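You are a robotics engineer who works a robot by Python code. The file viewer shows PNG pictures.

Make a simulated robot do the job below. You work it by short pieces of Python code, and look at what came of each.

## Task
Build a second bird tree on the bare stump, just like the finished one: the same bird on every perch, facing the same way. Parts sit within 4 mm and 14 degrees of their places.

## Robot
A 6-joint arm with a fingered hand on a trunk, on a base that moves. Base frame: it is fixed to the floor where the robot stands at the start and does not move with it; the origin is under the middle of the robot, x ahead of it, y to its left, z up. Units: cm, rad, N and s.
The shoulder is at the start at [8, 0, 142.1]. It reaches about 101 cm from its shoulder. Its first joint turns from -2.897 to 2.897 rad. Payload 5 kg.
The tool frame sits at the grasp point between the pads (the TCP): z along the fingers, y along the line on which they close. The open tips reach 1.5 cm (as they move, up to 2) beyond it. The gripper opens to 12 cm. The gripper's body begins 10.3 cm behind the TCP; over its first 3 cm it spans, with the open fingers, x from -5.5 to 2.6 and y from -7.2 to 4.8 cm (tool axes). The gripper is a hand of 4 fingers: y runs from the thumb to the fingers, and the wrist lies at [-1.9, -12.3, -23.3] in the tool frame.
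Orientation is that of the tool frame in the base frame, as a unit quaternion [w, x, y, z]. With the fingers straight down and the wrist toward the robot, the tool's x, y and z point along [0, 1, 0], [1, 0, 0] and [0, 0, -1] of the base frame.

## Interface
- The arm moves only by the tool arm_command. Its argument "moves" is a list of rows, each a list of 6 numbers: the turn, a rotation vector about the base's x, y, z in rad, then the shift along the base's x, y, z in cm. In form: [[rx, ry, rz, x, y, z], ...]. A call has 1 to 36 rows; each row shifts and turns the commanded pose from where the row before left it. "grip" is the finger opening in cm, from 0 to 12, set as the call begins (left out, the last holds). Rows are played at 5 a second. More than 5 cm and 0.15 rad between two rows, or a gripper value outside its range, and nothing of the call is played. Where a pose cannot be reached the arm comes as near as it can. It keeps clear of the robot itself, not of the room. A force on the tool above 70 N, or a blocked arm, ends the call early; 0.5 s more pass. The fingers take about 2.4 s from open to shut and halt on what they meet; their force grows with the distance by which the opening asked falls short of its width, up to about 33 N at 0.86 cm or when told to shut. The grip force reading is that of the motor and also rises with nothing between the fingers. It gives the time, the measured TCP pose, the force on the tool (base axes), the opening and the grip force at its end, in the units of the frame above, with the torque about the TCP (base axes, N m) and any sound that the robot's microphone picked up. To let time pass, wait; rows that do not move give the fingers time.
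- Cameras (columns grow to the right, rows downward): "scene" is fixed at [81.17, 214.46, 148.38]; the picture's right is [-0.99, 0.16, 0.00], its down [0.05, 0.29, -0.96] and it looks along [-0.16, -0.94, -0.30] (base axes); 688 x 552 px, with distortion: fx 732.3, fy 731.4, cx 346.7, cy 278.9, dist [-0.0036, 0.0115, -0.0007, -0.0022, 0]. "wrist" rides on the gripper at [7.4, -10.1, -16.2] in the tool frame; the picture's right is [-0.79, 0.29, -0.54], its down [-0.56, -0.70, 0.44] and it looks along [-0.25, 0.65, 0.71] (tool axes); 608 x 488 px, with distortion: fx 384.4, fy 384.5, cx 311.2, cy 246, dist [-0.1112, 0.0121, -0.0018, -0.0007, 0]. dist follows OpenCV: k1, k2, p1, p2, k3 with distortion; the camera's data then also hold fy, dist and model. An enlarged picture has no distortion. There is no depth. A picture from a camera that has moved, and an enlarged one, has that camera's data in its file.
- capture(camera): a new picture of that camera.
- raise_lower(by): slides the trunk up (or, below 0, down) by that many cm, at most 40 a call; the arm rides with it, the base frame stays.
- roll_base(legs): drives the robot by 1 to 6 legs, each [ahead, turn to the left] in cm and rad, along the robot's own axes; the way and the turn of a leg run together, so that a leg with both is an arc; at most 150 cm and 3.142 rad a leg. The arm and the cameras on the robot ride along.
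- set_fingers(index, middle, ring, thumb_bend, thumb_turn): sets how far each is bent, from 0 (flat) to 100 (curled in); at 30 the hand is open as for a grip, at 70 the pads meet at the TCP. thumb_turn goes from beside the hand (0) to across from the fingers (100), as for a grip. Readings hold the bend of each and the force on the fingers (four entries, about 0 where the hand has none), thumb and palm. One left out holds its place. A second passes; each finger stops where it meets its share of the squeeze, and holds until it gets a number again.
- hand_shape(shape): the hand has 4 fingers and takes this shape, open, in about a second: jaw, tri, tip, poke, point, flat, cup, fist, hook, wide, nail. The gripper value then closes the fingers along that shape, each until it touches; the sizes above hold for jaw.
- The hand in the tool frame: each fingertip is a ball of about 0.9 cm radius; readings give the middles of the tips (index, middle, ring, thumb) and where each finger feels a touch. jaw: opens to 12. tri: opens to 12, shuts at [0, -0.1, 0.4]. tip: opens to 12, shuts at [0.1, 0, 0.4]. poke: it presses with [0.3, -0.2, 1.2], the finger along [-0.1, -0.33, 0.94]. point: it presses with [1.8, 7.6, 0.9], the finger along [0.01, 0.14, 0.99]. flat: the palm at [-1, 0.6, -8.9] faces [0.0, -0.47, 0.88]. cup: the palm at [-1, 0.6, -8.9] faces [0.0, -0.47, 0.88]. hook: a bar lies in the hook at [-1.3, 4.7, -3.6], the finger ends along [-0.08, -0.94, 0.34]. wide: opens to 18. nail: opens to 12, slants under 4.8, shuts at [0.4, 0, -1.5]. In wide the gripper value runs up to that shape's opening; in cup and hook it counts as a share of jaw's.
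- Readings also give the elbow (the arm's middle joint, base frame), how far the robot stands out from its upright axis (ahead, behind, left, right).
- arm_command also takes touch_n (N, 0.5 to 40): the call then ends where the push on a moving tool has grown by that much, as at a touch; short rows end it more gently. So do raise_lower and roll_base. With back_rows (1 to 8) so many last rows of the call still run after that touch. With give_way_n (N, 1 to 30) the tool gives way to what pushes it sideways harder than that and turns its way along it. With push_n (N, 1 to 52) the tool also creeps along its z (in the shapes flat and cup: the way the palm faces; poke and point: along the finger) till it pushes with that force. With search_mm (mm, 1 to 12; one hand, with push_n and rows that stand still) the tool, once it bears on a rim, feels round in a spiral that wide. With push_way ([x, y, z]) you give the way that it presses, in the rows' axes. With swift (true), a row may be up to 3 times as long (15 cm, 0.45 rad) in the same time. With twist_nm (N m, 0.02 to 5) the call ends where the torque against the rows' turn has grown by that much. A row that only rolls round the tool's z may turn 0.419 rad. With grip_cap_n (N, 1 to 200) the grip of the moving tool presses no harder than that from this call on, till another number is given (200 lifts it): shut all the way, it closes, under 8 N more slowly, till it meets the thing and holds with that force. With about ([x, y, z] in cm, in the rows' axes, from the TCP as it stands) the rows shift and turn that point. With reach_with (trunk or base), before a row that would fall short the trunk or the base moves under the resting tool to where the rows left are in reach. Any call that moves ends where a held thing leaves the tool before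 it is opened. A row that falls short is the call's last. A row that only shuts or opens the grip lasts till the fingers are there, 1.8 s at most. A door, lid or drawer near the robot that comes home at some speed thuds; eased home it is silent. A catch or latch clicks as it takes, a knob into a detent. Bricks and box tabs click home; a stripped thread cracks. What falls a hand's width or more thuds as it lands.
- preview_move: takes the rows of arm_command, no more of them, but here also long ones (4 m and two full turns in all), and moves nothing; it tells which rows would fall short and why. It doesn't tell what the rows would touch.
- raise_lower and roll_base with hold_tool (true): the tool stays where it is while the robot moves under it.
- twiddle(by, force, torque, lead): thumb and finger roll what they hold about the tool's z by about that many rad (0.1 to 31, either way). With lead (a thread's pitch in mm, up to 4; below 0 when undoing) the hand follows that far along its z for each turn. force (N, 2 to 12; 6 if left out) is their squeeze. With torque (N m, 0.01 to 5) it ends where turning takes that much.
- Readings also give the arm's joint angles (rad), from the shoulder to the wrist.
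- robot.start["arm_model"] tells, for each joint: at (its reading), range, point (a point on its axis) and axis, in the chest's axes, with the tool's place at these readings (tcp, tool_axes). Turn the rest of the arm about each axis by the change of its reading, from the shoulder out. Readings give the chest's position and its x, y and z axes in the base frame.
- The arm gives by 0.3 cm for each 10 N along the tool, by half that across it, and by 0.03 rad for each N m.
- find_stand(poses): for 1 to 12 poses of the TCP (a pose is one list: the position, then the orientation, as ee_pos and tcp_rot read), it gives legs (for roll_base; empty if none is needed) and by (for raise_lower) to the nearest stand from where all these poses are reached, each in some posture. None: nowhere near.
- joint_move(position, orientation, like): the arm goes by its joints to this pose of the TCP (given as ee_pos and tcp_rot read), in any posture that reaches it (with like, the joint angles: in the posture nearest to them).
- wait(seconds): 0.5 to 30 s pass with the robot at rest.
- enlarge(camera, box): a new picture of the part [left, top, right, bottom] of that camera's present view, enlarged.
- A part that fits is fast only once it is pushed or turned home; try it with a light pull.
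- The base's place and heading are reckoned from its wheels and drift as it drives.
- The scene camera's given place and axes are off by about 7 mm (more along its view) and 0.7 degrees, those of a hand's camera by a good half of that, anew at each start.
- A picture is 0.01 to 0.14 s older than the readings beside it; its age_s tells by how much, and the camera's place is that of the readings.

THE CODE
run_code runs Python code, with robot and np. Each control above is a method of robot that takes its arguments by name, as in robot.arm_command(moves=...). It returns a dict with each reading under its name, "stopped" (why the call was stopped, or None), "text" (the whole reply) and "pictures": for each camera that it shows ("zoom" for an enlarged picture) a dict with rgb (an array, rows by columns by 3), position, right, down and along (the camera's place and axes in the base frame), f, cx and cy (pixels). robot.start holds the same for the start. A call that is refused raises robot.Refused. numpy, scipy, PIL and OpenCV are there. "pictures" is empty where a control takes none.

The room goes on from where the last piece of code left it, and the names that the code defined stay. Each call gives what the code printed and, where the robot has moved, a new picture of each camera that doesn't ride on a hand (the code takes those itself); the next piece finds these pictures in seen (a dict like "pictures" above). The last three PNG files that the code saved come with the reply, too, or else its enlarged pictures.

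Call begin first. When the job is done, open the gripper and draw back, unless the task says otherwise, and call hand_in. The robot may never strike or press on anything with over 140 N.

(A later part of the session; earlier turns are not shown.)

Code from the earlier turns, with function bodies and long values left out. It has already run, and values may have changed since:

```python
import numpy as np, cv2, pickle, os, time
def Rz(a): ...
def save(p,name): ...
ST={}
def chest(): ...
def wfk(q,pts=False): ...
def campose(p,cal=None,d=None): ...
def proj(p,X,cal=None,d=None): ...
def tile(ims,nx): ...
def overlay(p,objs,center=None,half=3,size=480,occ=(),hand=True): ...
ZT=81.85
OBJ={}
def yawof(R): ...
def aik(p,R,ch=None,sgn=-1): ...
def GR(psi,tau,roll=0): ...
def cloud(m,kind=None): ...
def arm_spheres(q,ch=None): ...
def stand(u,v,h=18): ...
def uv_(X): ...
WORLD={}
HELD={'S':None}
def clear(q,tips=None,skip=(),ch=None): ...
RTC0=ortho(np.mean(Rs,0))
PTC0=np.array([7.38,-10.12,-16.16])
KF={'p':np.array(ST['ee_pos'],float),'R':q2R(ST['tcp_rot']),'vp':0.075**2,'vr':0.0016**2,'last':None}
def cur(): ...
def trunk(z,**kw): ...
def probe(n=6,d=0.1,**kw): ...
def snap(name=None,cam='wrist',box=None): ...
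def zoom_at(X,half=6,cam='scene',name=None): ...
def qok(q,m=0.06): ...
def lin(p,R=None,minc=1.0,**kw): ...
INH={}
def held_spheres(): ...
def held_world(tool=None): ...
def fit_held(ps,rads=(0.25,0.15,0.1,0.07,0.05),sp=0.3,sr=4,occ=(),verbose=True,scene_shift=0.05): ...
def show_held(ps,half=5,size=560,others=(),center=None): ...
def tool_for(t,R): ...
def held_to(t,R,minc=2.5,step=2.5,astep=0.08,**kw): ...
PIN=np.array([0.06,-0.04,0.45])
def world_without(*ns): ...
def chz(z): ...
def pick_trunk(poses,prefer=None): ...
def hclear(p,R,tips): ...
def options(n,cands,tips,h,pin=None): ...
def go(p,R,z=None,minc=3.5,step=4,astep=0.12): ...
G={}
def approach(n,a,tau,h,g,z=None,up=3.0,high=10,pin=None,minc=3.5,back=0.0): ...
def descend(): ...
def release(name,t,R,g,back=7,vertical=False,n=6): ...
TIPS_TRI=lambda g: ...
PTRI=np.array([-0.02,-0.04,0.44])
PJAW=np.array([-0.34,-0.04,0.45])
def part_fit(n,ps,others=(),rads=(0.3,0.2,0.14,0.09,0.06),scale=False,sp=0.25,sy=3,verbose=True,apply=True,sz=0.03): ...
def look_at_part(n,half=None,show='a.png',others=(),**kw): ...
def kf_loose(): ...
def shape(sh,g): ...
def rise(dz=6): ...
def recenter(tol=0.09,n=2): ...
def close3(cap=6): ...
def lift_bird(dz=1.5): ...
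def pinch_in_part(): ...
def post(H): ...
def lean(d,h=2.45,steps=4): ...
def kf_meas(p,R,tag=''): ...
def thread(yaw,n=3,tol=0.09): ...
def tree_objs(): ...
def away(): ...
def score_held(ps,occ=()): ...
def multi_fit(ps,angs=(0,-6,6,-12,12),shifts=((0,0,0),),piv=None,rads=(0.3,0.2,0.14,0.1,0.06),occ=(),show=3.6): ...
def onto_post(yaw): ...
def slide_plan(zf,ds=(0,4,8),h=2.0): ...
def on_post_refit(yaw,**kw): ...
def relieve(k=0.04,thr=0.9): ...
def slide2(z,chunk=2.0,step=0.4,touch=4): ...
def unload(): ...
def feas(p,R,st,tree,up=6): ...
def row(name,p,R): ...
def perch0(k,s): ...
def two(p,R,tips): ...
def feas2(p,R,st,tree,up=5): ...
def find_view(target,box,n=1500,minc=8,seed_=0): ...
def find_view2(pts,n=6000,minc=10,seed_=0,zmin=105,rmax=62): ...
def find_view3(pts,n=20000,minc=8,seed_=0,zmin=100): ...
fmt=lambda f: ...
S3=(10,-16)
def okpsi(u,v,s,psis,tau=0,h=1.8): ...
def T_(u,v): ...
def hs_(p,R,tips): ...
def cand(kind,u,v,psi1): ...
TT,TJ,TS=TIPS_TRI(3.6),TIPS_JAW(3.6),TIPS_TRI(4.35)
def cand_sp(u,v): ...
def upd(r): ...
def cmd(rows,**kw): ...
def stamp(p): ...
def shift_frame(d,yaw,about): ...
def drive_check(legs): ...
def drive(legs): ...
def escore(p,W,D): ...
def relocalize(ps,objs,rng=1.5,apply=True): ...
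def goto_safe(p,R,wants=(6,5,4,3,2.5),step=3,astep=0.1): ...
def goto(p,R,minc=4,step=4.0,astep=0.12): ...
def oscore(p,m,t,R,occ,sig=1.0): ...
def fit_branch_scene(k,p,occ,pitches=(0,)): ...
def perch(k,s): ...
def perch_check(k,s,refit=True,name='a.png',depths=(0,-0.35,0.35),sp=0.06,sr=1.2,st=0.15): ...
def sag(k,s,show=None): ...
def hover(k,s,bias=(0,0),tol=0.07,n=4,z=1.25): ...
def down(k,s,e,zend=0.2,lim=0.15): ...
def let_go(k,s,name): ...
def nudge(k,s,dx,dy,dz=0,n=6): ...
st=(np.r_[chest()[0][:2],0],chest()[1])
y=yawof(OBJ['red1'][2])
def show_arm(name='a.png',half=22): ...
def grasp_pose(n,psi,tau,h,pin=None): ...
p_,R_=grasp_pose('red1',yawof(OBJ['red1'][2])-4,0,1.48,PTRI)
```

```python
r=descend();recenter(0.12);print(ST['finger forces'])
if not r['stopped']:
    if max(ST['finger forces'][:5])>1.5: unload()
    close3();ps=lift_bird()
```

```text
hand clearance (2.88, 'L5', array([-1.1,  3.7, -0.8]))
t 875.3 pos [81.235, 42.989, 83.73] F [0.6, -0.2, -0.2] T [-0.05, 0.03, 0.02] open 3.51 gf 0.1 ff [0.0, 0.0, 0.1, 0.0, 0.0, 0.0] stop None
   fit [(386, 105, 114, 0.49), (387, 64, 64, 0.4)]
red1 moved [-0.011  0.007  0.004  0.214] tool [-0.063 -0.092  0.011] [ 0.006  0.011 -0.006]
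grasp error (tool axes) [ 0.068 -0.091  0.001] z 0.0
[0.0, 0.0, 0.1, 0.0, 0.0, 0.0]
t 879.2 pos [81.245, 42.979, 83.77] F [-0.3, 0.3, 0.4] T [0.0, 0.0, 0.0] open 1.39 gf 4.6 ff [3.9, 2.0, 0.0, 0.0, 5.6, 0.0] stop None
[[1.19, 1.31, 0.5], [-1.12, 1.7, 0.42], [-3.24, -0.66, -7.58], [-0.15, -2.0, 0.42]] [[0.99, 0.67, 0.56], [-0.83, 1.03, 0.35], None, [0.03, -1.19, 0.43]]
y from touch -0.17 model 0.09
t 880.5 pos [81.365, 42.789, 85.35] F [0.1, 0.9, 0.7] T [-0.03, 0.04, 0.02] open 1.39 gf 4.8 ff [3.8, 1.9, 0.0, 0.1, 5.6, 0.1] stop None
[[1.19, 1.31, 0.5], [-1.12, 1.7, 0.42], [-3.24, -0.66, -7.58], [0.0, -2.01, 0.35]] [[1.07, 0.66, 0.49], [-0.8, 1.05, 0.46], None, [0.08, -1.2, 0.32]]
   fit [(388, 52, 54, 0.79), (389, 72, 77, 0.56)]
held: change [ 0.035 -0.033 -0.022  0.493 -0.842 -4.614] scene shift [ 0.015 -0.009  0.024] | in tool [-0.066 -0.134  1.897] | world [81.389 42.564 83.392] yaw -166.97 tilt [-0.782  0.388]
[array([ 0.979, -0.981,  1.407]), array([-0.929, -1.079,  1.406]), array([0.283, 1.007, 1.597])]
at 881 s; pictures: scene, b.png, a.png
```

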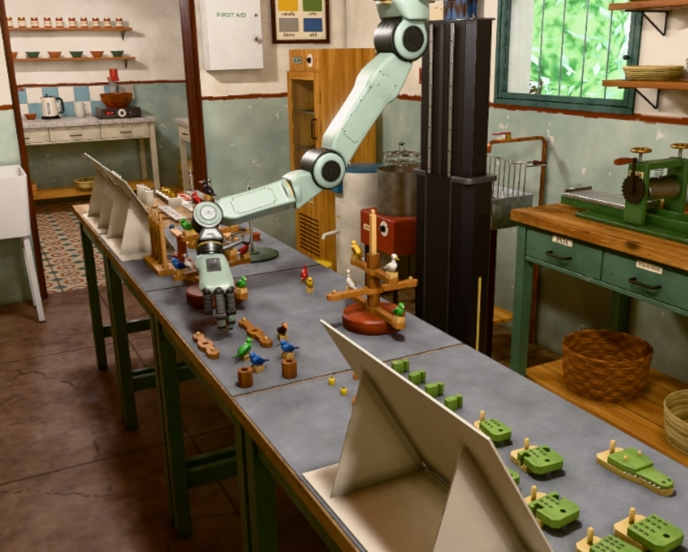

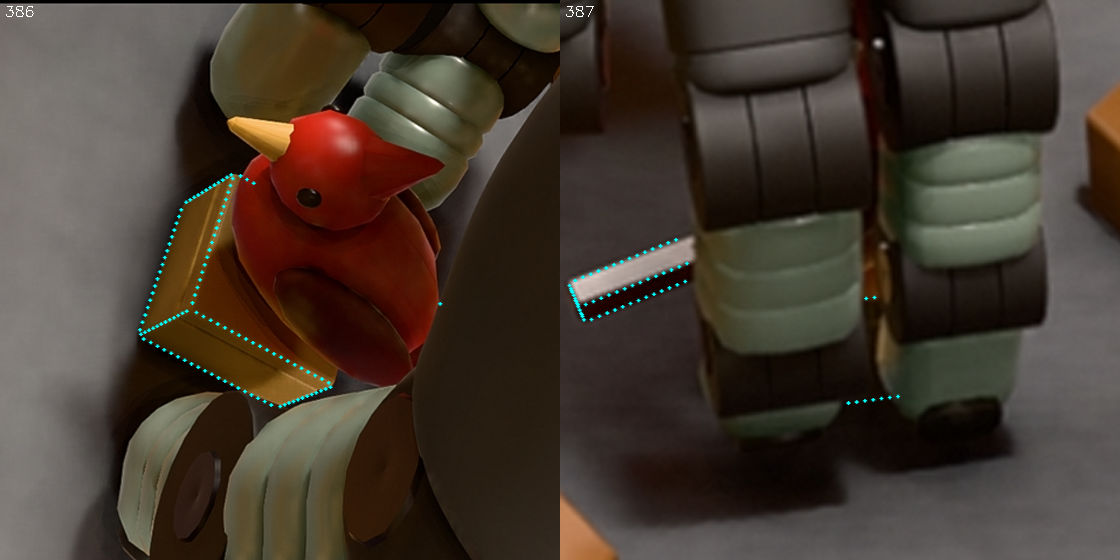

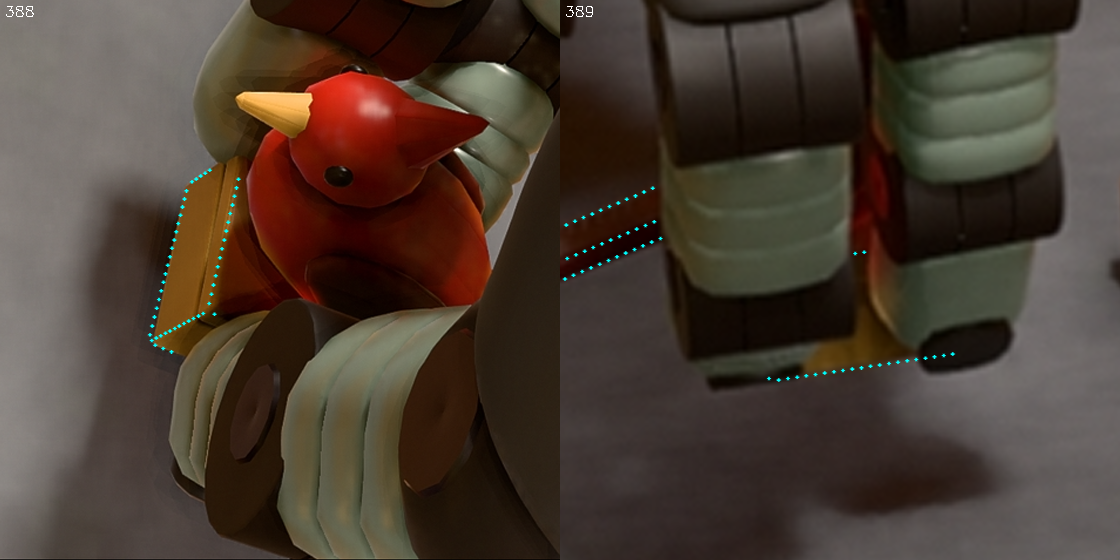

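```python
G['roll']=0
lin(cur()[0]+[0,0,2.5],step=1.5,minc=0.3);lin(cur()[0]+Rz(18)@np.array([0,4,4]),step=2,minc=1.2);print(clear(ST['joint angles']))
t,R=perch(2,1)
for dz in (0,4,8):
    p_,B_=tool_for(t+[0,0,dz],R);print(dz,[ (z,None if q is None else q.round(2)) for z in (140,150,155.7) for q in [aik(p_,B_,chz(z))]])
```

```text
(6.478111546361132, 'parts')
0 [(140, array([-0.73, -0.38,  0.  ,  2.57,  0.34, -1.64, -0.46])), (150, array([-0.73, -0.48,  0.  ,  2.32,  0.35, -1.31, -0.58])), (155.7, array([-0.73, -0.49,  0.  ,  2.15,  0.37, -1.15, -0.65]))]
4 [(140, array([-0.73, -0.3 ,  0.  ,  2.66,  0.35, -1.8 , -0.4 ])), (150, array([-0.73, -0.46,  0.  ,  2.42,  0.34, -1.43, -0.54])), (155.7, array([-0.73, -0.49,  0.  ,  2.27,  0.36, -1.26, -0.6 ]))]
8 [(140, array([-0.73, -0.19,  0.  ,  2.74,  0.37, -1.98, -0.33])), (150, array([-0.73, -0.41,  0.  ,  2.52,  0.34, -1.57, -0.49])), (155.7, array([-0.73, -0.47,  0.  ,  2.38,  0.35, -1.38, -0.55]))]
at 883 s; pictures: scene
```

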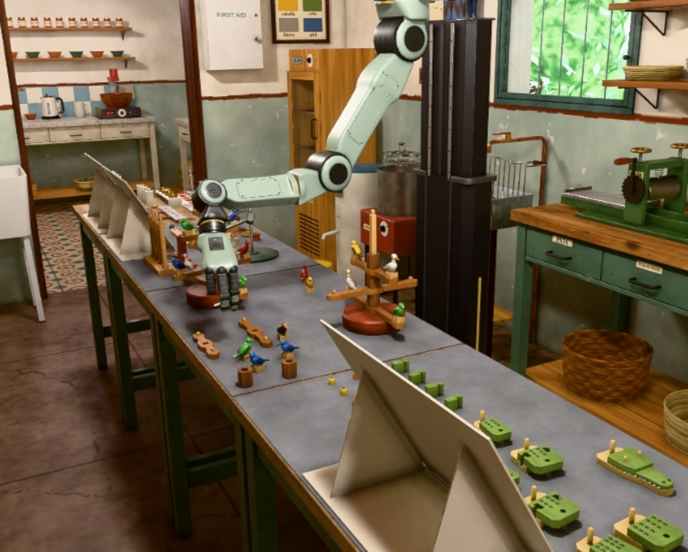

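```python
src='''
def put_plan(u,v,yaw,tips=None):
    t=T_(u,v);R=Rz(yaw);hs=HELD['S'];HELD['S']=None;poses=[tool_for(t+[0,0,z],R) for z in (0,2,4,8)]
    print('psi %.0f'%(yawof(poses[0][1])%360),'hand',[hclear(p,B,tips or ST['fingertips'])[:2] for p,B in poses],'part',round(float(WORLD['tree'].query(cloud(INH['m'])@R.T+t)[0].min()),1));HELD['S']=hs
    o=pick_trunk(poses);print('trunk',o);return o
def put_down(name,u,v,yaw,g,z=None,high=8,back=7,vertical=True):
    t=T_(u,v);R=Rz(yaw);p,B=tool_for(t+[0,0,high],R);go(p,B,z,minc=2.5,step=3,astep=0.1)
    held_to(t+[0,0,1.5],R,minc=0.15,step=1.5);kf_loose();probe(4)
    tt,RR=held_world();ps=[zoom_at(tt+[0,0,1],4.5,'wrist'),zoom_at(tt,10)];fit_held(ps,rads=(0.2,0.14,0.1,0.06),scene_shift=0.2,sr=3,sp=0.1,occ=list(OBJ.values()),verbose=False)
    print('held',held_world()[0]-t,np.degrees(held_world()[1][:2,2]).round(1),'scene',INH['sshift'])
    held_to(t+[0,0,0.5],R,minc=None,step=0.4,astep=0.03,touch_n=3)
    for i in range(10):
        r=cmd([[0,0,0,0,0,-0.1]]+[[0]*6]*4)
        if r['mean force'][2]>0.9: break
    tt,RR=held_world();print('down at',tt-t,r['mean force'],r['finger forces'])
    if r['mean force'][2]<0.9: raise RuntimeError('no touch')
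    cmd([[0,0,0,0,0,0.05]]+[[0]*6]*2)
    release(name,np.r_[tt[:2],ZT],Rz(yawof(RR)),g,back=back,vertical=vertical);kf_loose()
    ps=look_at_part(name);print(name,uv_(OBJ[name][1])[0],yawof(OBJ[name][2])%360);world_without()
'''
open('lib30.py','w').write(src);exec(src)
o=put_plan(67,17,192,TT);put_down('red1',67,17,192,3.6,o[0])
```

```text
psi 183 hand [(3.76, 'L2'), (3.53, 'L2'), (3.43, 'L2'), (4.38, 'L2')] part 8.2
trunk (151, 8.0, np.float64(0.25))
path clearance 6.1 [array([79., 43., 98.]), array([58., 37., 92.])]
held [0.017 0.018 1.361] [-2.2  0.8] scene [-0.107  0.008 -0.025]
down at [-0.019  0.028 -0.142] [-0.34, 0.02, 1.75] [4.8, 1.6, 0.1, 0.0, 6.2, 0.1]
hand tri 3.56 [58.0, 58.0, 95.0, 58.0, 100.0] [[1.09, 2.7, 0.48], [-1.11, 2.77, 0.49], [-3.24, -0.8, -6.62], [0.04, -2.78, 0.42]]
t 902.9 pos [58.309, 36.943, 91.28] F [-0.7, 0.1, 0.9] T [0.01, 0.01, -0.02] open 3.56 gf 0.1 ff [0.0, 0.0, 0.0, 0.1, 0.1, 0.0] stop None
   fit [(392, 102, 108, 0.74), (393, 169, 171, 0.4)]
red1 moved [-0.117 -0.044 -0.001  0.572] tool [-0.084  0.001  0.037] [0.023 0.022 0.003]
red1 [66.866 17.027 81.867] 192.72634057413646
at 903 s; pictures: scene, a.png
```

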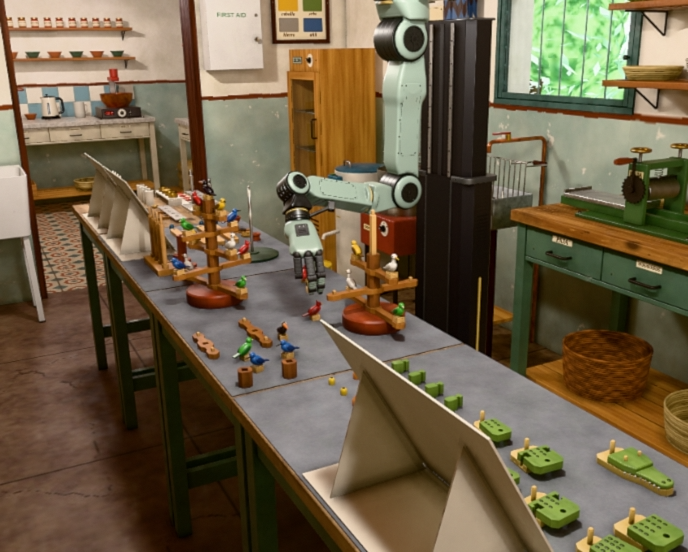

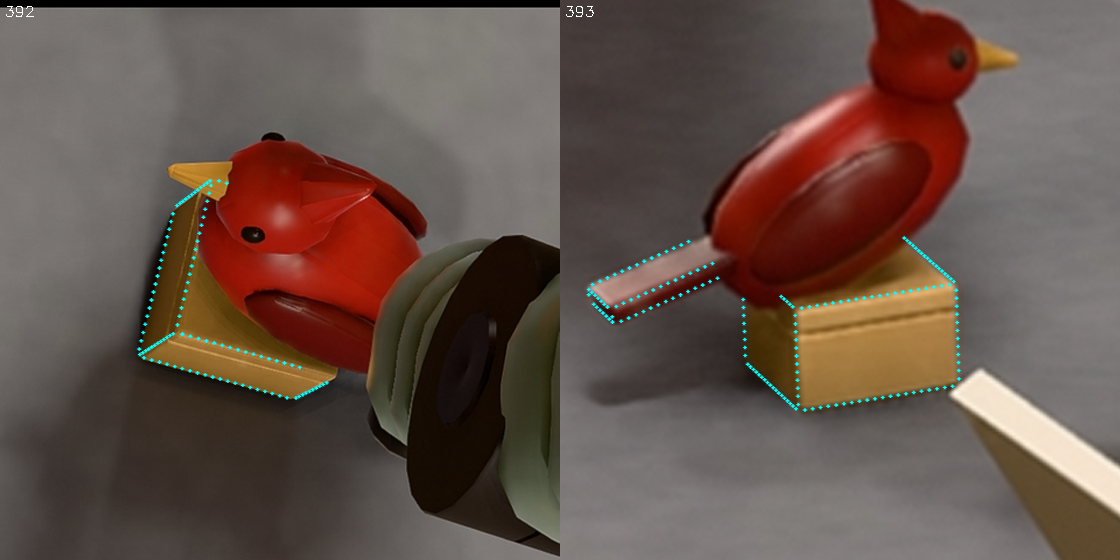

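```python
rise(4);G['roll']=0
for n,c,tips,pin in [('green1',[(0,0),(-5,0)],TT,PTRI),('blue2',[(180,0),(175,0)],TJ,PJAW)]: options(n,c,tips,1.42,pin)
p_,R_=grasp_pose('green1',yawof(OBJ['green1'][2])-4,0,1.42,PTRI);o=pick_trunk([(p_,R_),(p_+[0,0,10],R_)]);print(o)
ps=approach('green1',-4,0,1.42,3.6,z=o[0],up=5.0,high=10,pin=PTRI)
```

```text
green1 a 0 psi 215 tau 0 hand (1.02, 'blue1') [-1.1  3.8 -1.3] trunk (136, 9.2, 0.25)
green1 a -5 psi 210 tau 0 hand (1.09, 'blue1') [-1.1  4.  -1.8] trunk (139, 9.8, np.float64(0.29))
blue2 a 180 psi 216 tau 0 hand (2.09, 'sp2') [-3.5  4.6 -2.8] trunk (148, 9.4, np.float64(0.36))
blue2 a 175 psi 211 tau 0 hand (2.02, 'blue1') [-3.6  2.7  0. ] trunk (148, 8.9, 0.43)
(139, 10.2, np.float64(0.26))
path clearance 6.0 [array([ 76.,  48., 103.]), array([ 77.,  59., 106.])]
way down (3.475827195560207, 'parts')
   fit [(394, 110, 111, 0.53), (395, 135, 139, 0.38)]
green1 moved [-0.023  0.141 -0.015 -1.751] tool [0.163 0.018 0.1  ] [ 0.006  0.016 -0.001]
at 913 s; pictures: scene, a.png
```

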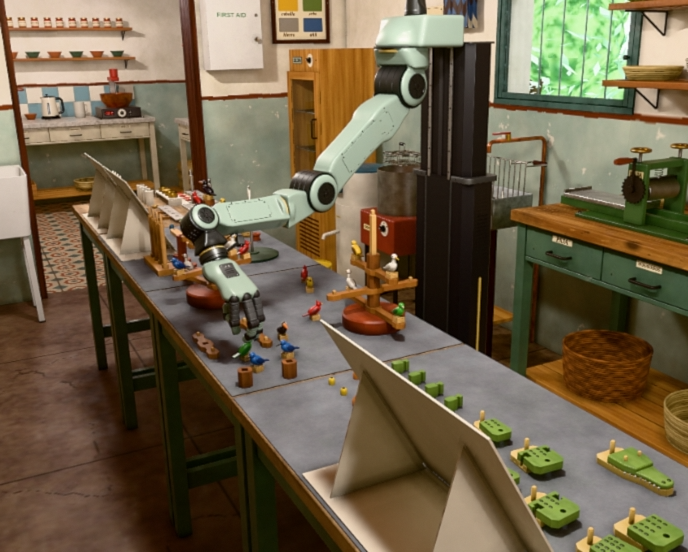

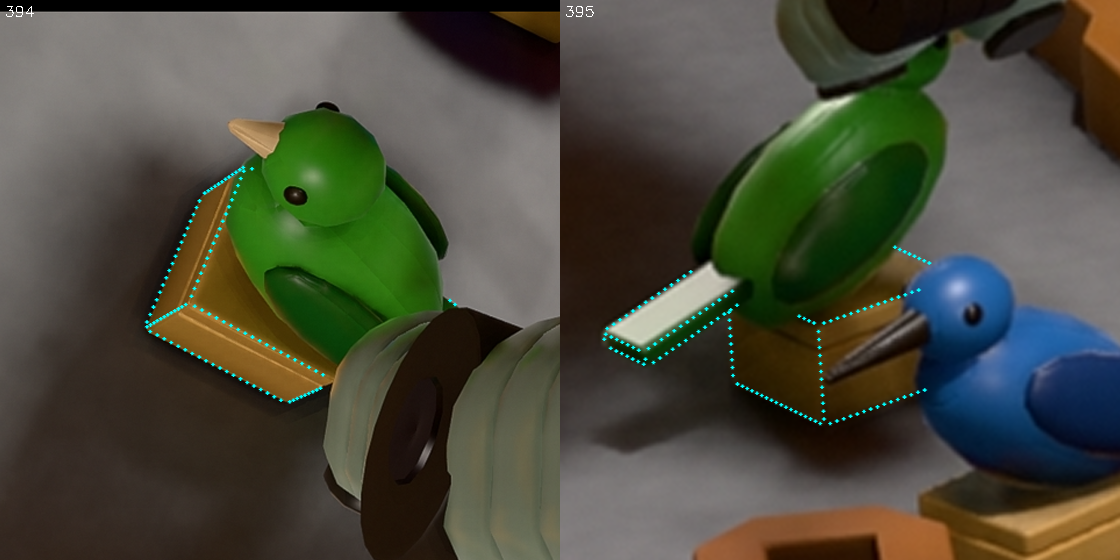

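```python
def take_bird(tol=0.12):
    r=descend()
    if r['stopped']: print('stopped on the way down');recenter(10,n=1);return False
    recenter(tol);print(ST['finger forces'])
    if max(ST['finger forces'][:5])>1.5: unload()
    close3();lift_bird();return True
take_bird()
```

```text
hand clearance (0.89, 'blue1', array([-1.1,  3.9, -1.3]))
t 917.1 pos [76.716, 58.888, 83.6] F [-0.3, -0.5, 1.0] T [0.03, 0.0, 0.0] open 3.53 gf 0.0 ff [0.0, 0.0, 0.0, 0.1, 0.0, 0.0] stop None
   fit [(396, 75, 103, 0.63), (397, 91, 93, 0.33)]
green1 moved [ 0.023 -0.001  0.005  0.139] tool [-0.167 -0.046  0.042] [-0.001  0.012 -0.007]
grasp error (tool axes) [ 0.208  0.052 -0.029] z 0.03
   fit [(398, 81, 108, 0.75), (399, 92, 94, 0.38)]
green1 moved [-0.003  0.001 -0.002 -0.346] tool [ 0.027  0.014 -0.023] [-0.001  0.013  0.003]
grasp error (tool axes) [0.012 0.004 0.021] z -0.02
[0.4, 0.1, 0.1, 0.0, 0.3, 0.1]
t 921.0 pos [77.005, 58.949, 83.45] F [0.5, -0.9, 2.2] T [-0.0, 0.02, 0.01] open 1.34 gf 5.8 ff [4.5, 3.0, 0.0, 0.0, 7.1, 0.0] stop None
[[1.11, 1.37, 0.5], [-1.11, 1.7, 0.48], [-3.23, -0.63, -7.68], [0.03, -1.96, 0.38]] [[0.99, 0.91, 0.68], [-1.04, 0.88, 0.47], None, [0.02, -1.3, 0.43]]
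y from touch -0.2 model -0.04
t 922.3 pos [77.035, 59.079, 85.09] F [0.0, -0.1, -0.8] T [-0.05, 0.02, -0.02] open 1.33 gf 6.4 ff [3.5, 2.9, 0.0, 0.0, 6.4, 0.1] stop None
[[1.12, 1.45, 0.49], [-1.11, 1.7, 0.48], [-3.28, -0.6, -7.84], [0.03, -1.96, 0.38]] [[1.09, 0.78, 0.5], [-0.97, 0.96, 0.47], None, [0.05, -1.25, 0.45]]
   fit [(400, 52, 53, 0.52), (401, 85, 93, 0.49)]
held: change [-0.054  0.143 -0.013  0.64  -1.274 -0.922] scene shift [ 0.002  0.01  -0.025] | in tool [-0.107 -0.023  1.826] | world [77.223 59.171 83.365] yaw -145.82 tilt [-1.465 -0.071]
[array([ 1.101, -0.88 ,  1.36 ]), array([-0.967, -0.894,  1.347]), array([0.226, 1.227, 1.366])]
at 922 s; pictures: scene, b.png, a.png
```

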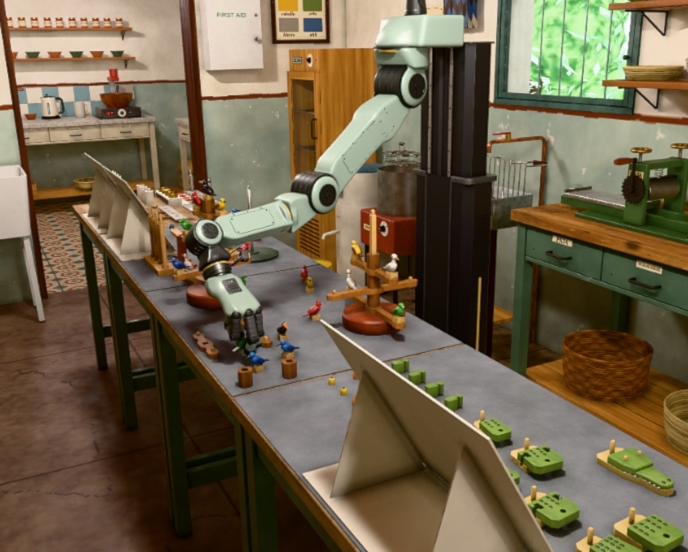

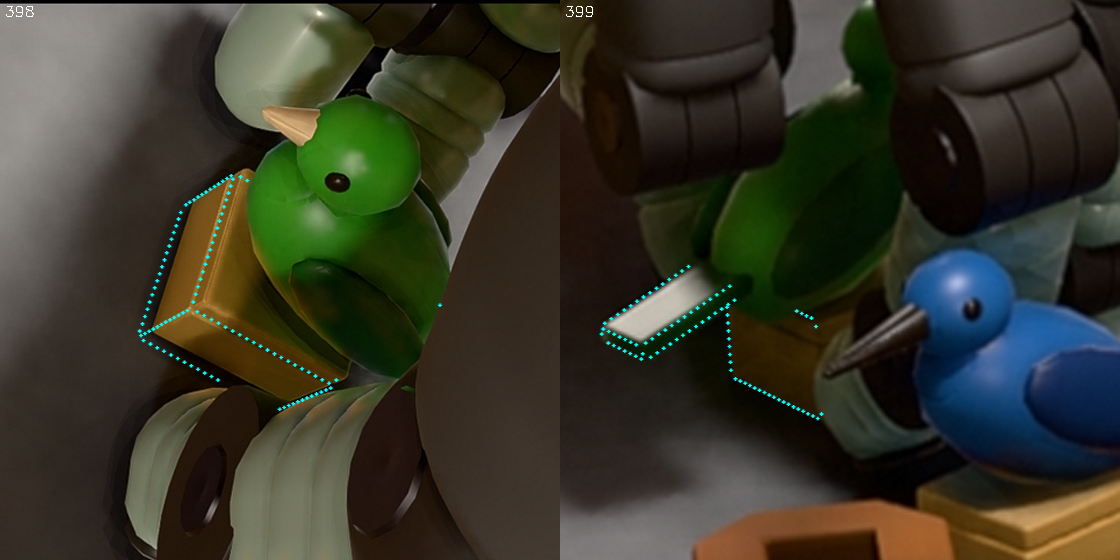

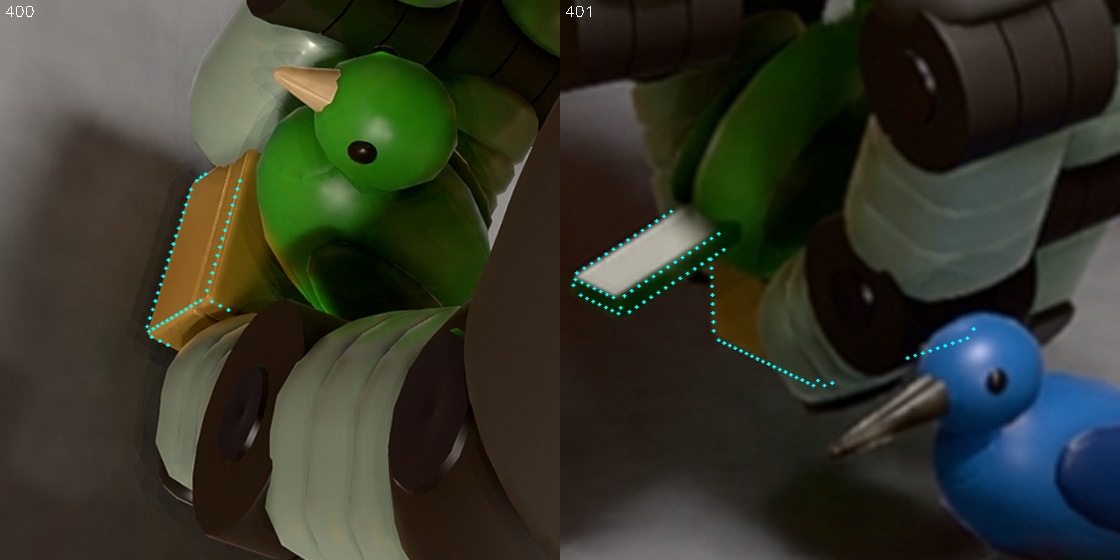

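```python
rise(7)
def later(u,v,psi,tau,tips,pin,h,s=None):
    R_=GR(psi,tau);p_=T_(u,v)+[0,0,h]-R_@pin;return hclear(p_,R_,tips)[:2],feas2(p_,R_,stand(*(s or S3)),WORLD['tree'],up=8)
for u,v,yaw in [(64,-8.5,190),(64,-8.5,195),(64.5,-7,192)]:
    put_plan(u,v,yaw,TT);print('   later',later(u,v,yaw-180,0,TJ,PJAW,1.4))
```

```text
psi 185 hand [(2.58, 'FIN'), (3.32, 'FIN'), (4.05, 'yellow2'), (4.92, 'FIN')] part 4.0
trunk (155.7, 7.1, 0.08)
   later ((1.96, 'red2'), (155.7, 11.0, (55.0, 16.0, 101.0), 0.1))
psi 190 hand [(2.24, 'FIN'), (3.14, 'FIN'), (3.85, 'yellow2'), (4.48, 'FIN')] part 4.1
trunk None
   later ((2.17, 'red2'), (155.7, 10.5, (56.0, 16.0, 101.0), 0.13))
psi 187 hand [(2.48, 'FIN'), (3.52, 'FIN'), (4.15, 'yellow2'), (4.42, 'FIN')] part 3.8
trunk (155.7, 5.6, 0.08)
   later ((2.73, 'red2'), (155.7, 9.9, (55.0, 16.0, 101.0), 0.11))
at 924 s; pictures: scene
```

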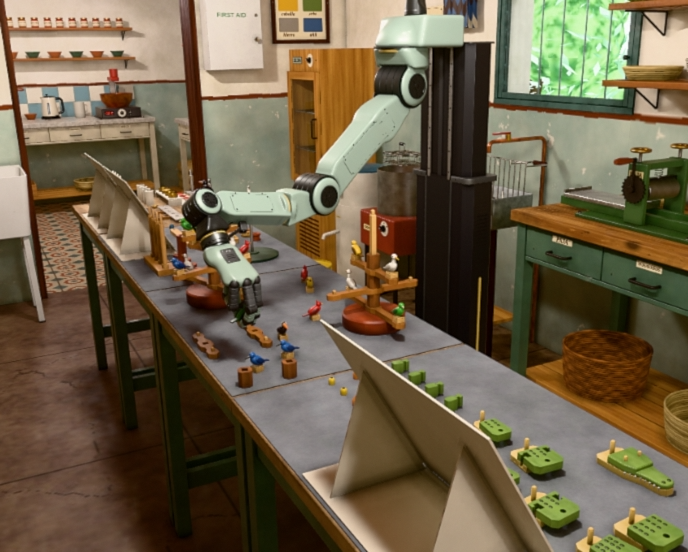

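```python
for u,v,yaw in [(64,-8.5,190),(65,-6,190),(66,-4,186),(67,-2,186),(67,5,195)]:
    t=T_(u,v);o=put_plan(u,v,yaw,TT)
    if o: print('   ',[aik(*tool_for(t+[0,0,z],Rz(yaw)),chz(o[0])).round(2) for z in (0,8)])
    R_=GR(yaw-180,0);p_=t+[0,0,1.4]-R_@PJAW;s_=stand(*S3);f=later(u,v,yaw-180,0,TJ,PJAW,1.4);print('   later',f,f[1] and [aik(p_+[0,0,z],R_,(s_[0]+[0,0,f[1][0]],s_[1])).round(2) for z in (0,8)])
```

```text
psi 185 hand [(2.58, 'FIN'), (3.32, 'FIN'), (4.05, 'yellow2'), (4.92, 'FIN')] part 4.0
trunk (155.7, 7.1, 0.08)
    [array([ 0.74,  0.06,  0.  ,  1.37,  0.59, -1.73, -1.99]), array([ 0.74,  0.03,  0.  ,  1.64,  0.62, -1.93, -1.85])]
   later ((1.96, 'red2'), (155.7, 11.0, (55.0, 16.0, 101.0), 0.1)) [array([-0.41,  0.37,  0.  ,  0.96, -0.54, -1.68,  2.16]), array([-0.41,  0.31,  0.  ,  1.28, -0.58, -1.91,  2.01])]
psi 185 hand [(2.71, 'FIN'), (3.73, 'FIN'), (4.62, 'FIN'), (4.36, 'FIN')] part 4.0
trunk (155.7, 5.1, 0.11)
    [array([ 0.67,  0.04,  0.  ,  1.39,  0.6 , -1.7 , -1.93]), array([ 0.67,  0.02,  0.  ,  1.66,  0.64, -1.89, -1.79])]
   later ((2.52, 'yellow2'), (155.7, 9.6, (55.0, 16.0, 101.0), 0.1)) [array([-0.44,  0.44,  0.  ,  0.84, -0.53, -1.66,  2.21]), array([-0.44,  0.37,  0.  ,  1.2 , -0.56, -1.9 ,  2.06])]
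psi 181 hand [(3.48, 'FIN'), (4.3, 'FIN'), (4.26, 'FIN'), (4.69, 'FIN')] part 4.8
trunk (155.7, 4.4, 0.18)
    [array([ 0.62,  0.02,  0.  ,  1.42,  0.63, -1.63, -1.83]), array([ 0.62, -0.01,  0.  ,  1.69,  0.65, -1.83, -1.69])]
   later ((2.44, 'yellow2'), (155.7, 9.4, (56.0, 16.0, 101.0), 0.1)) [array([-0.46,  0.54,  0.  ,  0.66, -0.49, -1.63,  2.32]), array([-0.46,  0.44,  0.  ,  1.08, -0.52, -1.91,  2.16])]
psi 181 hand [(3.53, 'FIN'), (3.48, 'FIN'), (3.74, 'FIN'), (4.63, 'FIN')] part 5.9
trunk (155.7, 3.1, 0.22)
    [array([ 0.56,  0.01,  0.  ,  1.43,  0.64, -1.6 , -1.79]), array([ 0.56, -0.01,  0.  ,  1.69,  0.66, -1.79, -1.64])]
   later ((3.03, 'yellow2'), (155.7, 9.1, (55.0, 16.0, 101.0), 0.08)) [array([-0.49,  0.66,  0.  ,  0.44, -0.48, -1.55,  2.39]), array([-0.49,  0.5 ,  0.  ,  0.98, -0.51, -1.89,  2.2 ])]
psi 190 hand [(4.41, 'FIN'), (4.81, 'FIN'), (5.6, 'FIN'), (7.73, 'FIN')] part 9.3
trunk (155.7, 4.0, 0.24)
    [array([ 0.37, -0.  ,  0.  ,  1.45,  0.64, -1.58, -1.76]), array([ 0.37, -0.03,  0.  ,  1.71,  0.66, -1.77, -1.61])]
   later ((4.37, 'yellow2'), None) None
at 924 s; pictures: none, as the robot has not moved
```

```python
trunk(155.7)
p_,B_=tool_for(T_(68,6)+[0,0,11],Rz(185));goto(p_,B_,minc=3,step=3,astep=0.1)
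put_down('green1',64,-8,190,3.6,None,high=7,back=6.5)
```

```text
path clearance 6.3 [array([67., 36., 98.]), array([63., 27., 95.])]
path clearance 4.9 [array([59., 23., 91.]), array([63., 12., 91.])]
held [0.01  0.013 1.59 ] [-3.3 -2.6] scene [ 0.029  0.009 -0.053]
down at [-0.019  0.033 -0.176] [-0.09, 1.13, 2.68] [3.5, 4.9, 0.0, 0.0, 6.3, 0.1]
hand tri 3.76 [58.0, 56.0, 95.0, 57.0, 100.0] [[1.09, 2.72, 0.54], [-1.14, 3.0, 0.48], [-3.3, -0.88, -6.48], [-0.09, -2.82, 0.3]]
t 949.7 pos [63.3, 12.195, 90.77] F [0.1, 0.6, -0.4] T [-0.01, -0.01, -0.01] open 3.62 gf 0.1 ff [0.0, 0.0, 0.1, 0.0, 0.1, 0.0] stop None
   fit [(404, 68, 105, 0.81), (405, 174, 174, 0.42)]
green1 moved [-0.092 -0.229  0.044 -1.53 ] tool [-0.076 -0.153 -0.097] [-0.012  0.007  0.   ]
green1 [63.834 -8.153 81.912] 188.43369773758755
at 950 s; pictures: scene, a.png
```

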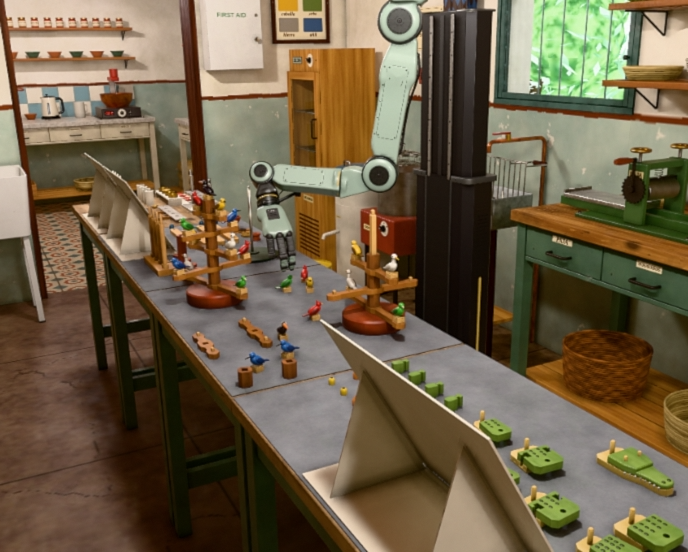

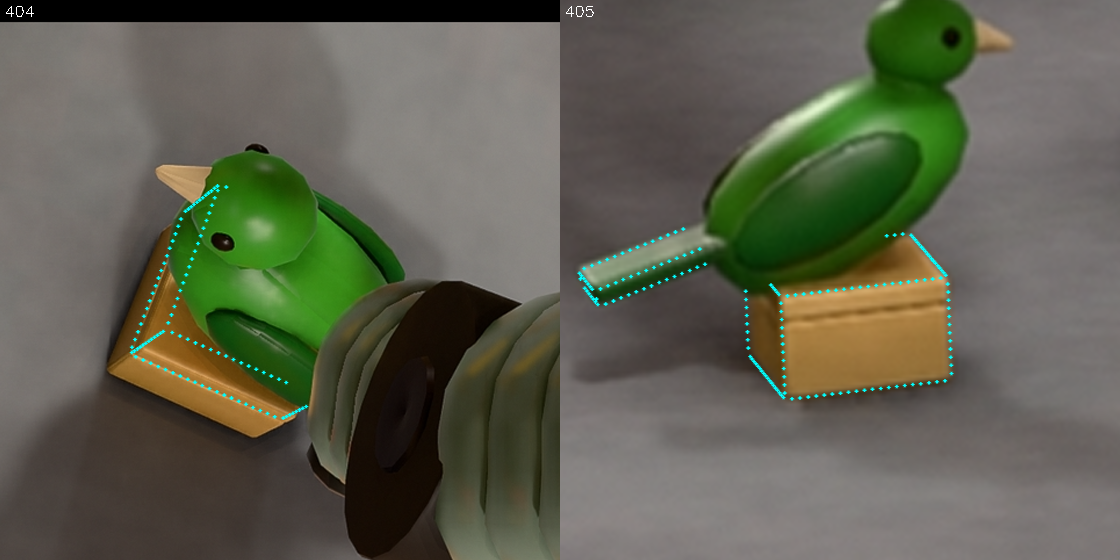

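```python
src='''
def look_at_part(n,half=None,show='a.png',others=(),multi=0.3,**kw):
    m,t,R=OBJ[n];half=half or (9 if n[0]=='L' else 4.5);cc=t+[0,0,1.3];t=t.copy();R=R.copy()
    ps=[zoom_at(cc,half,'wrist'),zoom_at(cc,half)]+([snap()] if len(others) else []);k0=dict(KF);a,B=cur();C=B@RTC0;best=None;sc=[]
    occ=[o for k,o in OBJ.items() if k!=n and (np.linalg.norm(o[1]-t)<22 or k=='post')];kw['verbose']=False
    for d in [(0,0),(1,0),(-1,0),(0,1),(0,-1),(.7,.7),(-.7,.7),(.7,-.7),(-.7,-.7)]:
        KF.update(k0);KF['p']=a+multi*(C[:,0]*d[0]+C[:,1]*d[1]);OBJ[n][1]=t.copy();OBJ[n][2]=R.copy()
        for p in ps:
            p['tool']=(KF['p'].copy(),B)
            if p['cam']=='wrist': p['_raw']=(KF['p']+B@PTC0,B@RTC0)
        part_fit(n,ps,others,**kw);S=[oscore(p,*OBJ[n],occ,1.3) for p in ps[:2]];sv=np.mean([s for s in S if s is not None]);sc.append(round(float(sv),2))
        if best is None or sv>best[0]+0.03: best=(sv,dict(KF),OBJ[n][1].copy(),OBJ[n][2].copy(),[(p['tool'],p.get('_raw')) for p in ps],S)
        if d==(0,0) and min(s for s in S if s is not None)>0.66: break
    KF.update(best[1]);OBJ[n][1],OBJ[n][2]=best[2:4]
    for p,(x,y) in zip(ps,best[4]):
        p['tool']=x
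        if y is not None: p['_raw']=y
    print(n,'scores',sc,[s and round(s,2) for s in best[5]],'moved',OBJ[n][1]-t,'%.1f'%((yawof(OBJ[n][2])-yawof(R)+180)%360-180),'tool',KF['p']-a)
    if show: save(tile([overlay(p,[OBJ[n]],center=cc,half=half*.8,size=520,occ=list(OBJ.values())) for p in ps[:2]],2),show)
    return ps
'''
open('lib31.py','w').write(src);exec(src)
OBJ['green1'][1][2]=ZT;kf_loose();probe(6);ps=look_at_part('green1');print(uv_(OBJ['green1'][1]),yawof(OBJ['green1'][2])%360,cur()[0],ST['ee_pos'])
```

```text
green1 scores [0.78] [0.71, 0.85] moved [-0.018 -0.11   0.012] -0.9 tool [-0.012 -0.048 -0.011]
[[63.783 -8.252 81.88 ]] 187.577311261372 [63.234 12.05  90.587] [63.21, 12.125, 90.64]
at 953 s; pictures: scene, a.png
```

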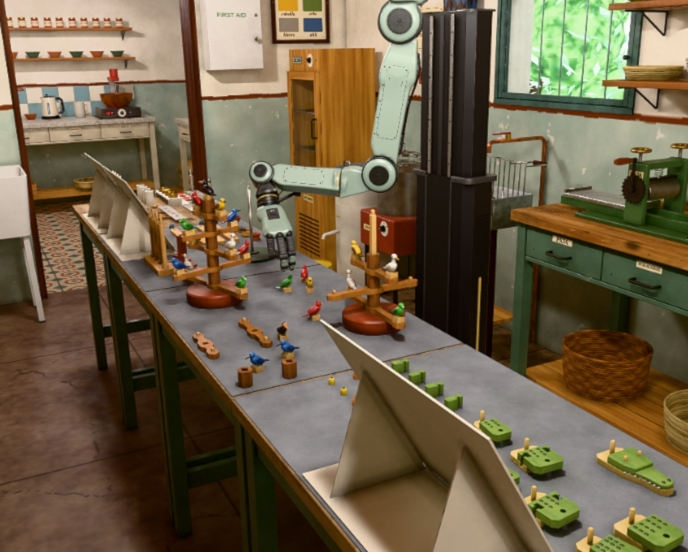

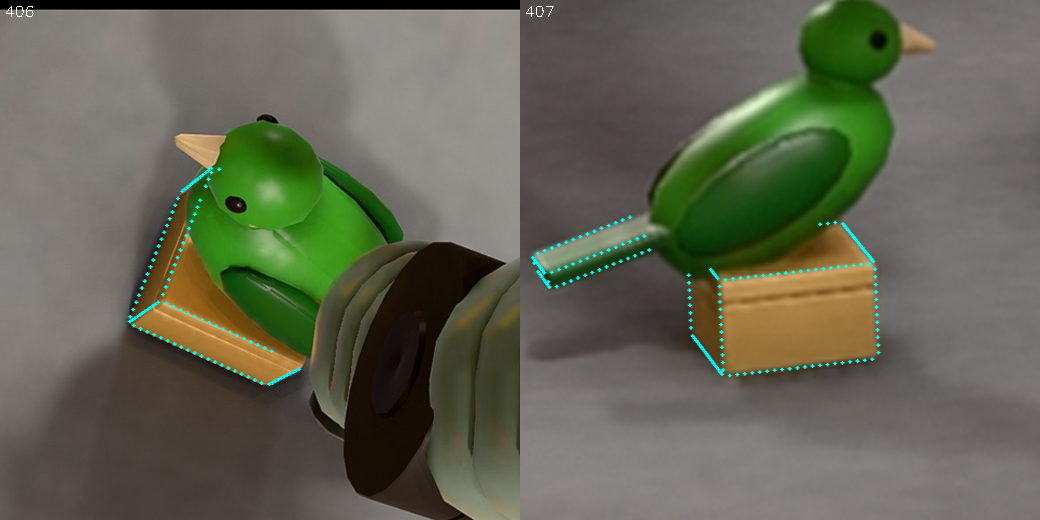

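```python
goto(Rz(18)@np.array([72,14,100]),GR(180,0),minc=2.5);shape('jaw',3.6)
p_,R_=grasp_pose('blue2',yawof(OBJ['blue2'][2])+178,0,1.42,PJAW);o=pick_trunk([(p_,R_),(p_+[0,0,10],R_)]);print(o)
ps=approach('blue2',178,0,1.42,3.6,z=o[0],up=5.0,high=10,pin=PJAW)
```

```text
path clearance 7.4 [array([64., 18., 97.]), array([ 64.,  36., 100.])]
hand jaw 3.63 [58.0, 58.0, 58.0, 58.0, 100.0] [[0.63, 2.7, 0.53], [-1.42, 2.71, 0.54], [-3.45, 2.81, 0.0], [0.0, -2.77, 0.27]]
(148, 9.3, 0.39)
path clearance 10.9 [array([ 67.,  60., 101.])]
way down (4.6241724838344815, 'parts')
blue2 scores [0.81] [0.73, 0.89] moved [ 0.017  0.13  -0.015] -0.1 tool [0.045 0.059 0.007]
at 969 s; pictures: scene, a.png
```

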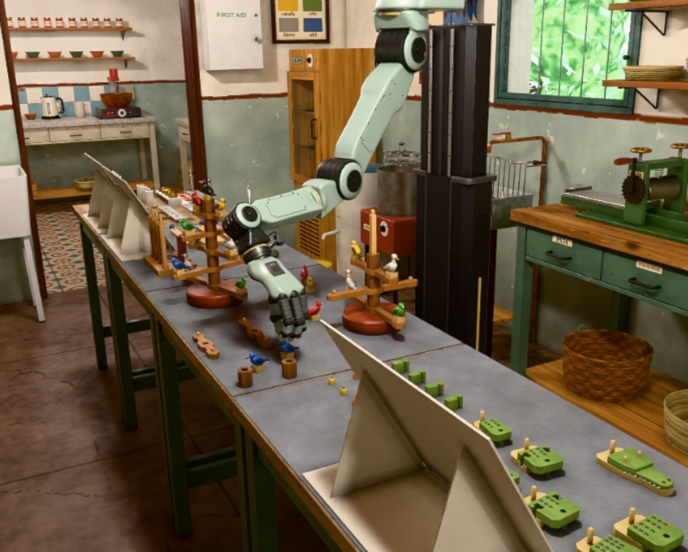

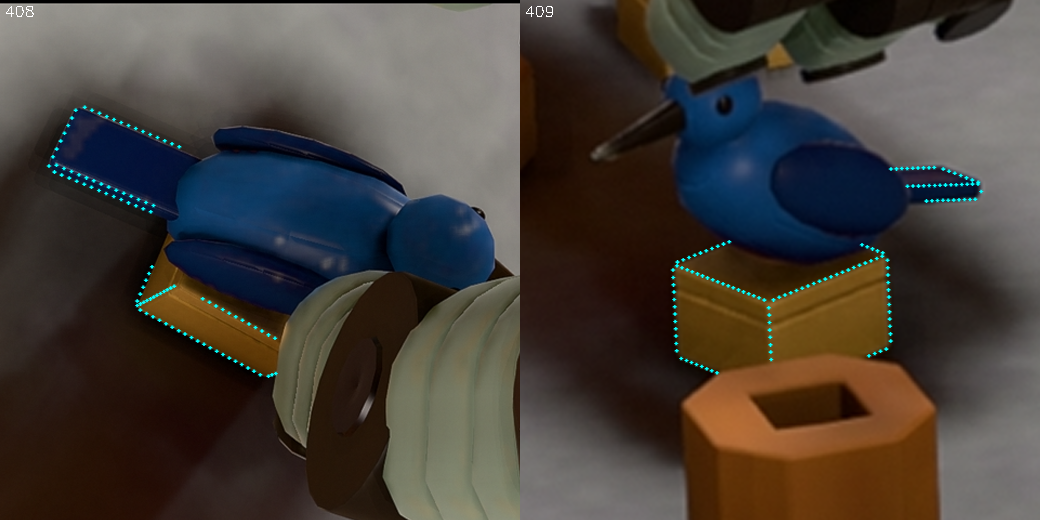

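```python
take_bird()
```

```text
hand clearance (1.97, 'sp2', array([-3.4,  4.7, -2.8]))
t 972.7 pos [67.463, 60.095, 83.73] F [-0.1, 0.3, 0.5] T [0.01, 0.01, 0.02] open 3.66 gf 0.0 ff [0.0, 0.0, 0.0, 0.1, 0.1, 0.1] stop None
blue2 scores [0.68, 0.61, 0.54, 0.57, 0.51, 0.64, 0.58, 0.51, 0.49] [0.6, 0.76] moved [-0.009  0.005 -0.001] 0.8 tool [ 0.026 -0.004 -0.078]
grasp error (tool axes) [-0.024 -0.025  0.083] z -0.08
[0.0, 0.0, 0.0, 0.1, 0.1, 0.1]
t 976.5 pos [67.453, 60.085, 83.71] F [-0.6, 0.7, 0.3] T [0.01, 0.01, 0.0] open 1.54 gf 6.7 ff [3.3, 2.3, 0.0, 0.1, 5.5, 0.1] stop None
[[0.81, 1.65, 0.53], [-1.39, 1.66, 0.5], [-3.5, 0.93, 0.01], [-0.05, -1.86, 0.3]] [[0.9, 0.97, 0.47], [-1.48, 0.85, 0.47], None, [0.07, -1.1, 0.35]]
y from touch -0.1 model -0.01
t 977.8 pos [67.403, 60.045, 85.19] F [0.5, 0.4, -0.4] T [-0.02, -0.01, -0.02] open 1.54 gf 6.1 ff [3.2, 2.3, 0.1, 0.1, 5.4, 0.0] stop None
[[0.81, 1.65, 0.53], [-1.39, 1.66, 0.5], [-3.5, 0.93, 0.01], [-0.05, -1.86, 0.3]] [[0.83, 1.04, 0.53], [-1.43, 0.87, 0.48], None, [0.02, -1.08, 0.35]]
   fit [(412, 75, 77, 0.81), (413, 14, 14, 0.19)]
held: change [-0.004  0.028 -0.071  0.996 -1.266  4.582] scene shift [-0.003 -0.01   0.023] | in tool [-0.343 -0.06   1.715] | world [67.849 60.256 83.424] yaw 32.52 tilt [-1.581  0.18 ]
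[array([-1.178,  1.042,  1.232]), array([1.086, 0.941, 1.228]), array([-0.301, -1.055,  1.354])]
at 978 s; pictures: scene, b.png, a.png
```

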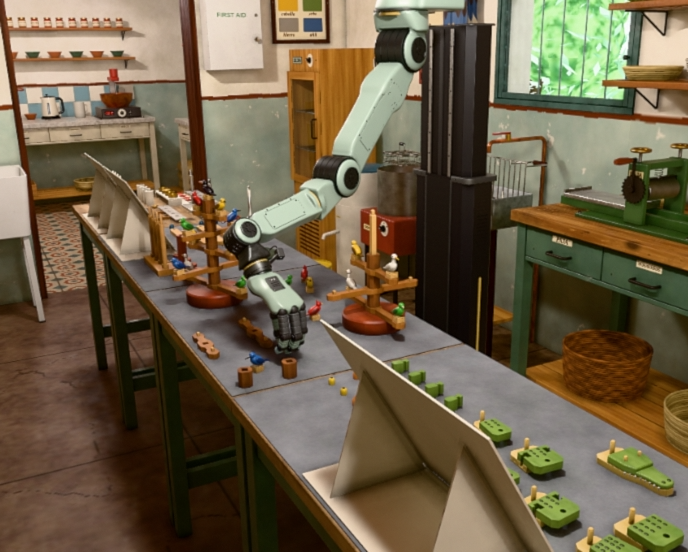

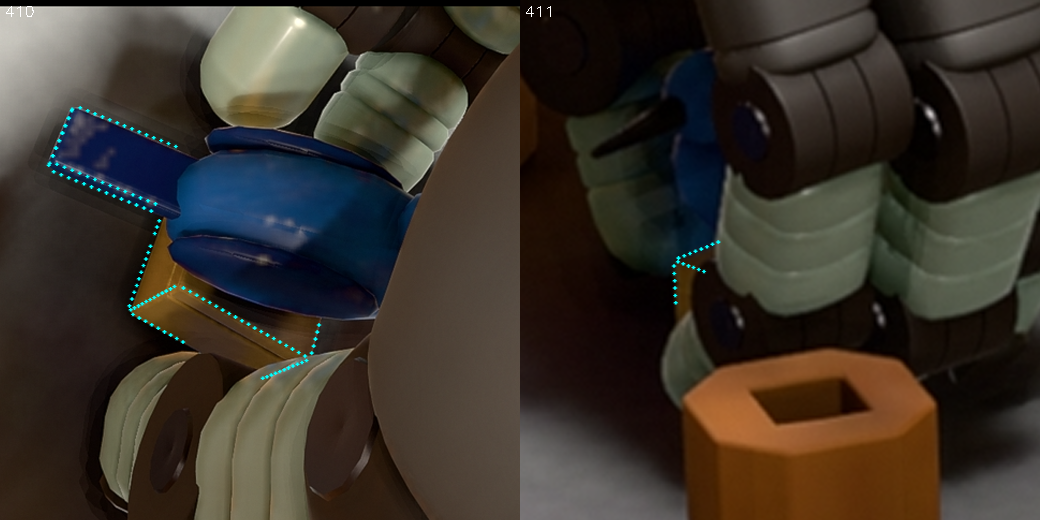

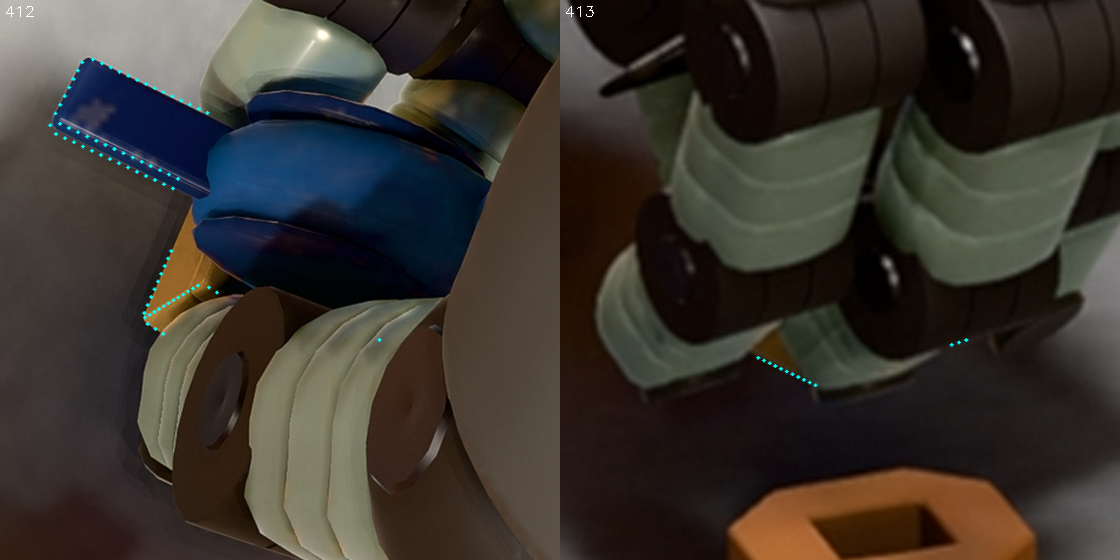

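```python
def inspect(u=74,v=12,z=97,psi=115):
    goto(Rz(18)@np.array([u,v,z]),GR(psi,0),minc=2.5,step=3,astep=0.1);kf_loose();probe(6)
    t,R=held_world();ps=[zoom_at(t+[0,0,1],4,'wrist'),zoom_at(t,10)];i0=dict(INH);res=[]
    for d in (0,-0.3,0.3):
        INH.update(i0);a,B=cur();v_=B.T@(t-(a+B@PTC0));v_/=np.linalg.norm(v_);ps2=[ps[0],dict(ps[1])];ps2[1]['tool']=(a+B@v_*d,B)
        x=fit_held(ps2,rads=(0.22,0.14,0.1,0.06),scene_shift=0.2,sr=3,sp=0.1,occ=list(OBJ.values()),verbose=False);res.append((score_held(ps2),d,dict(INH),ps2,x))
    res.sort(key=lambda r:-r[0]);INH.update(res[0][2]);held_spheres();print([(round(r[0],2),r[1]) for r in res],res[0][4].round(2),INH['t'],pinch_in_part());save(tile(show_held(res[0][3],3.2,520),2),'a.png')
rise(7);trunk(155.7);inspect()
```

```text
path clearance 6.7 [array([70., 45., 95.]), array([67., 34., 97.])]
[(np.float64(0.73), 0), (np.float64(0.58), 0.3), (np.float64(0.55), -0.3)] [-0.01 -0.08 -0.03  0.91  0.31  0.32 -0.03  0.01 -0.07] [-0.345 -0.16   1.686] [array([-1.022,  1.012,  1.23 ]), array([1.108, 1.047, 1.243]), array([-0.228, -1.005,  1.297])]
at 989 s; pictures: scene, a.png
```

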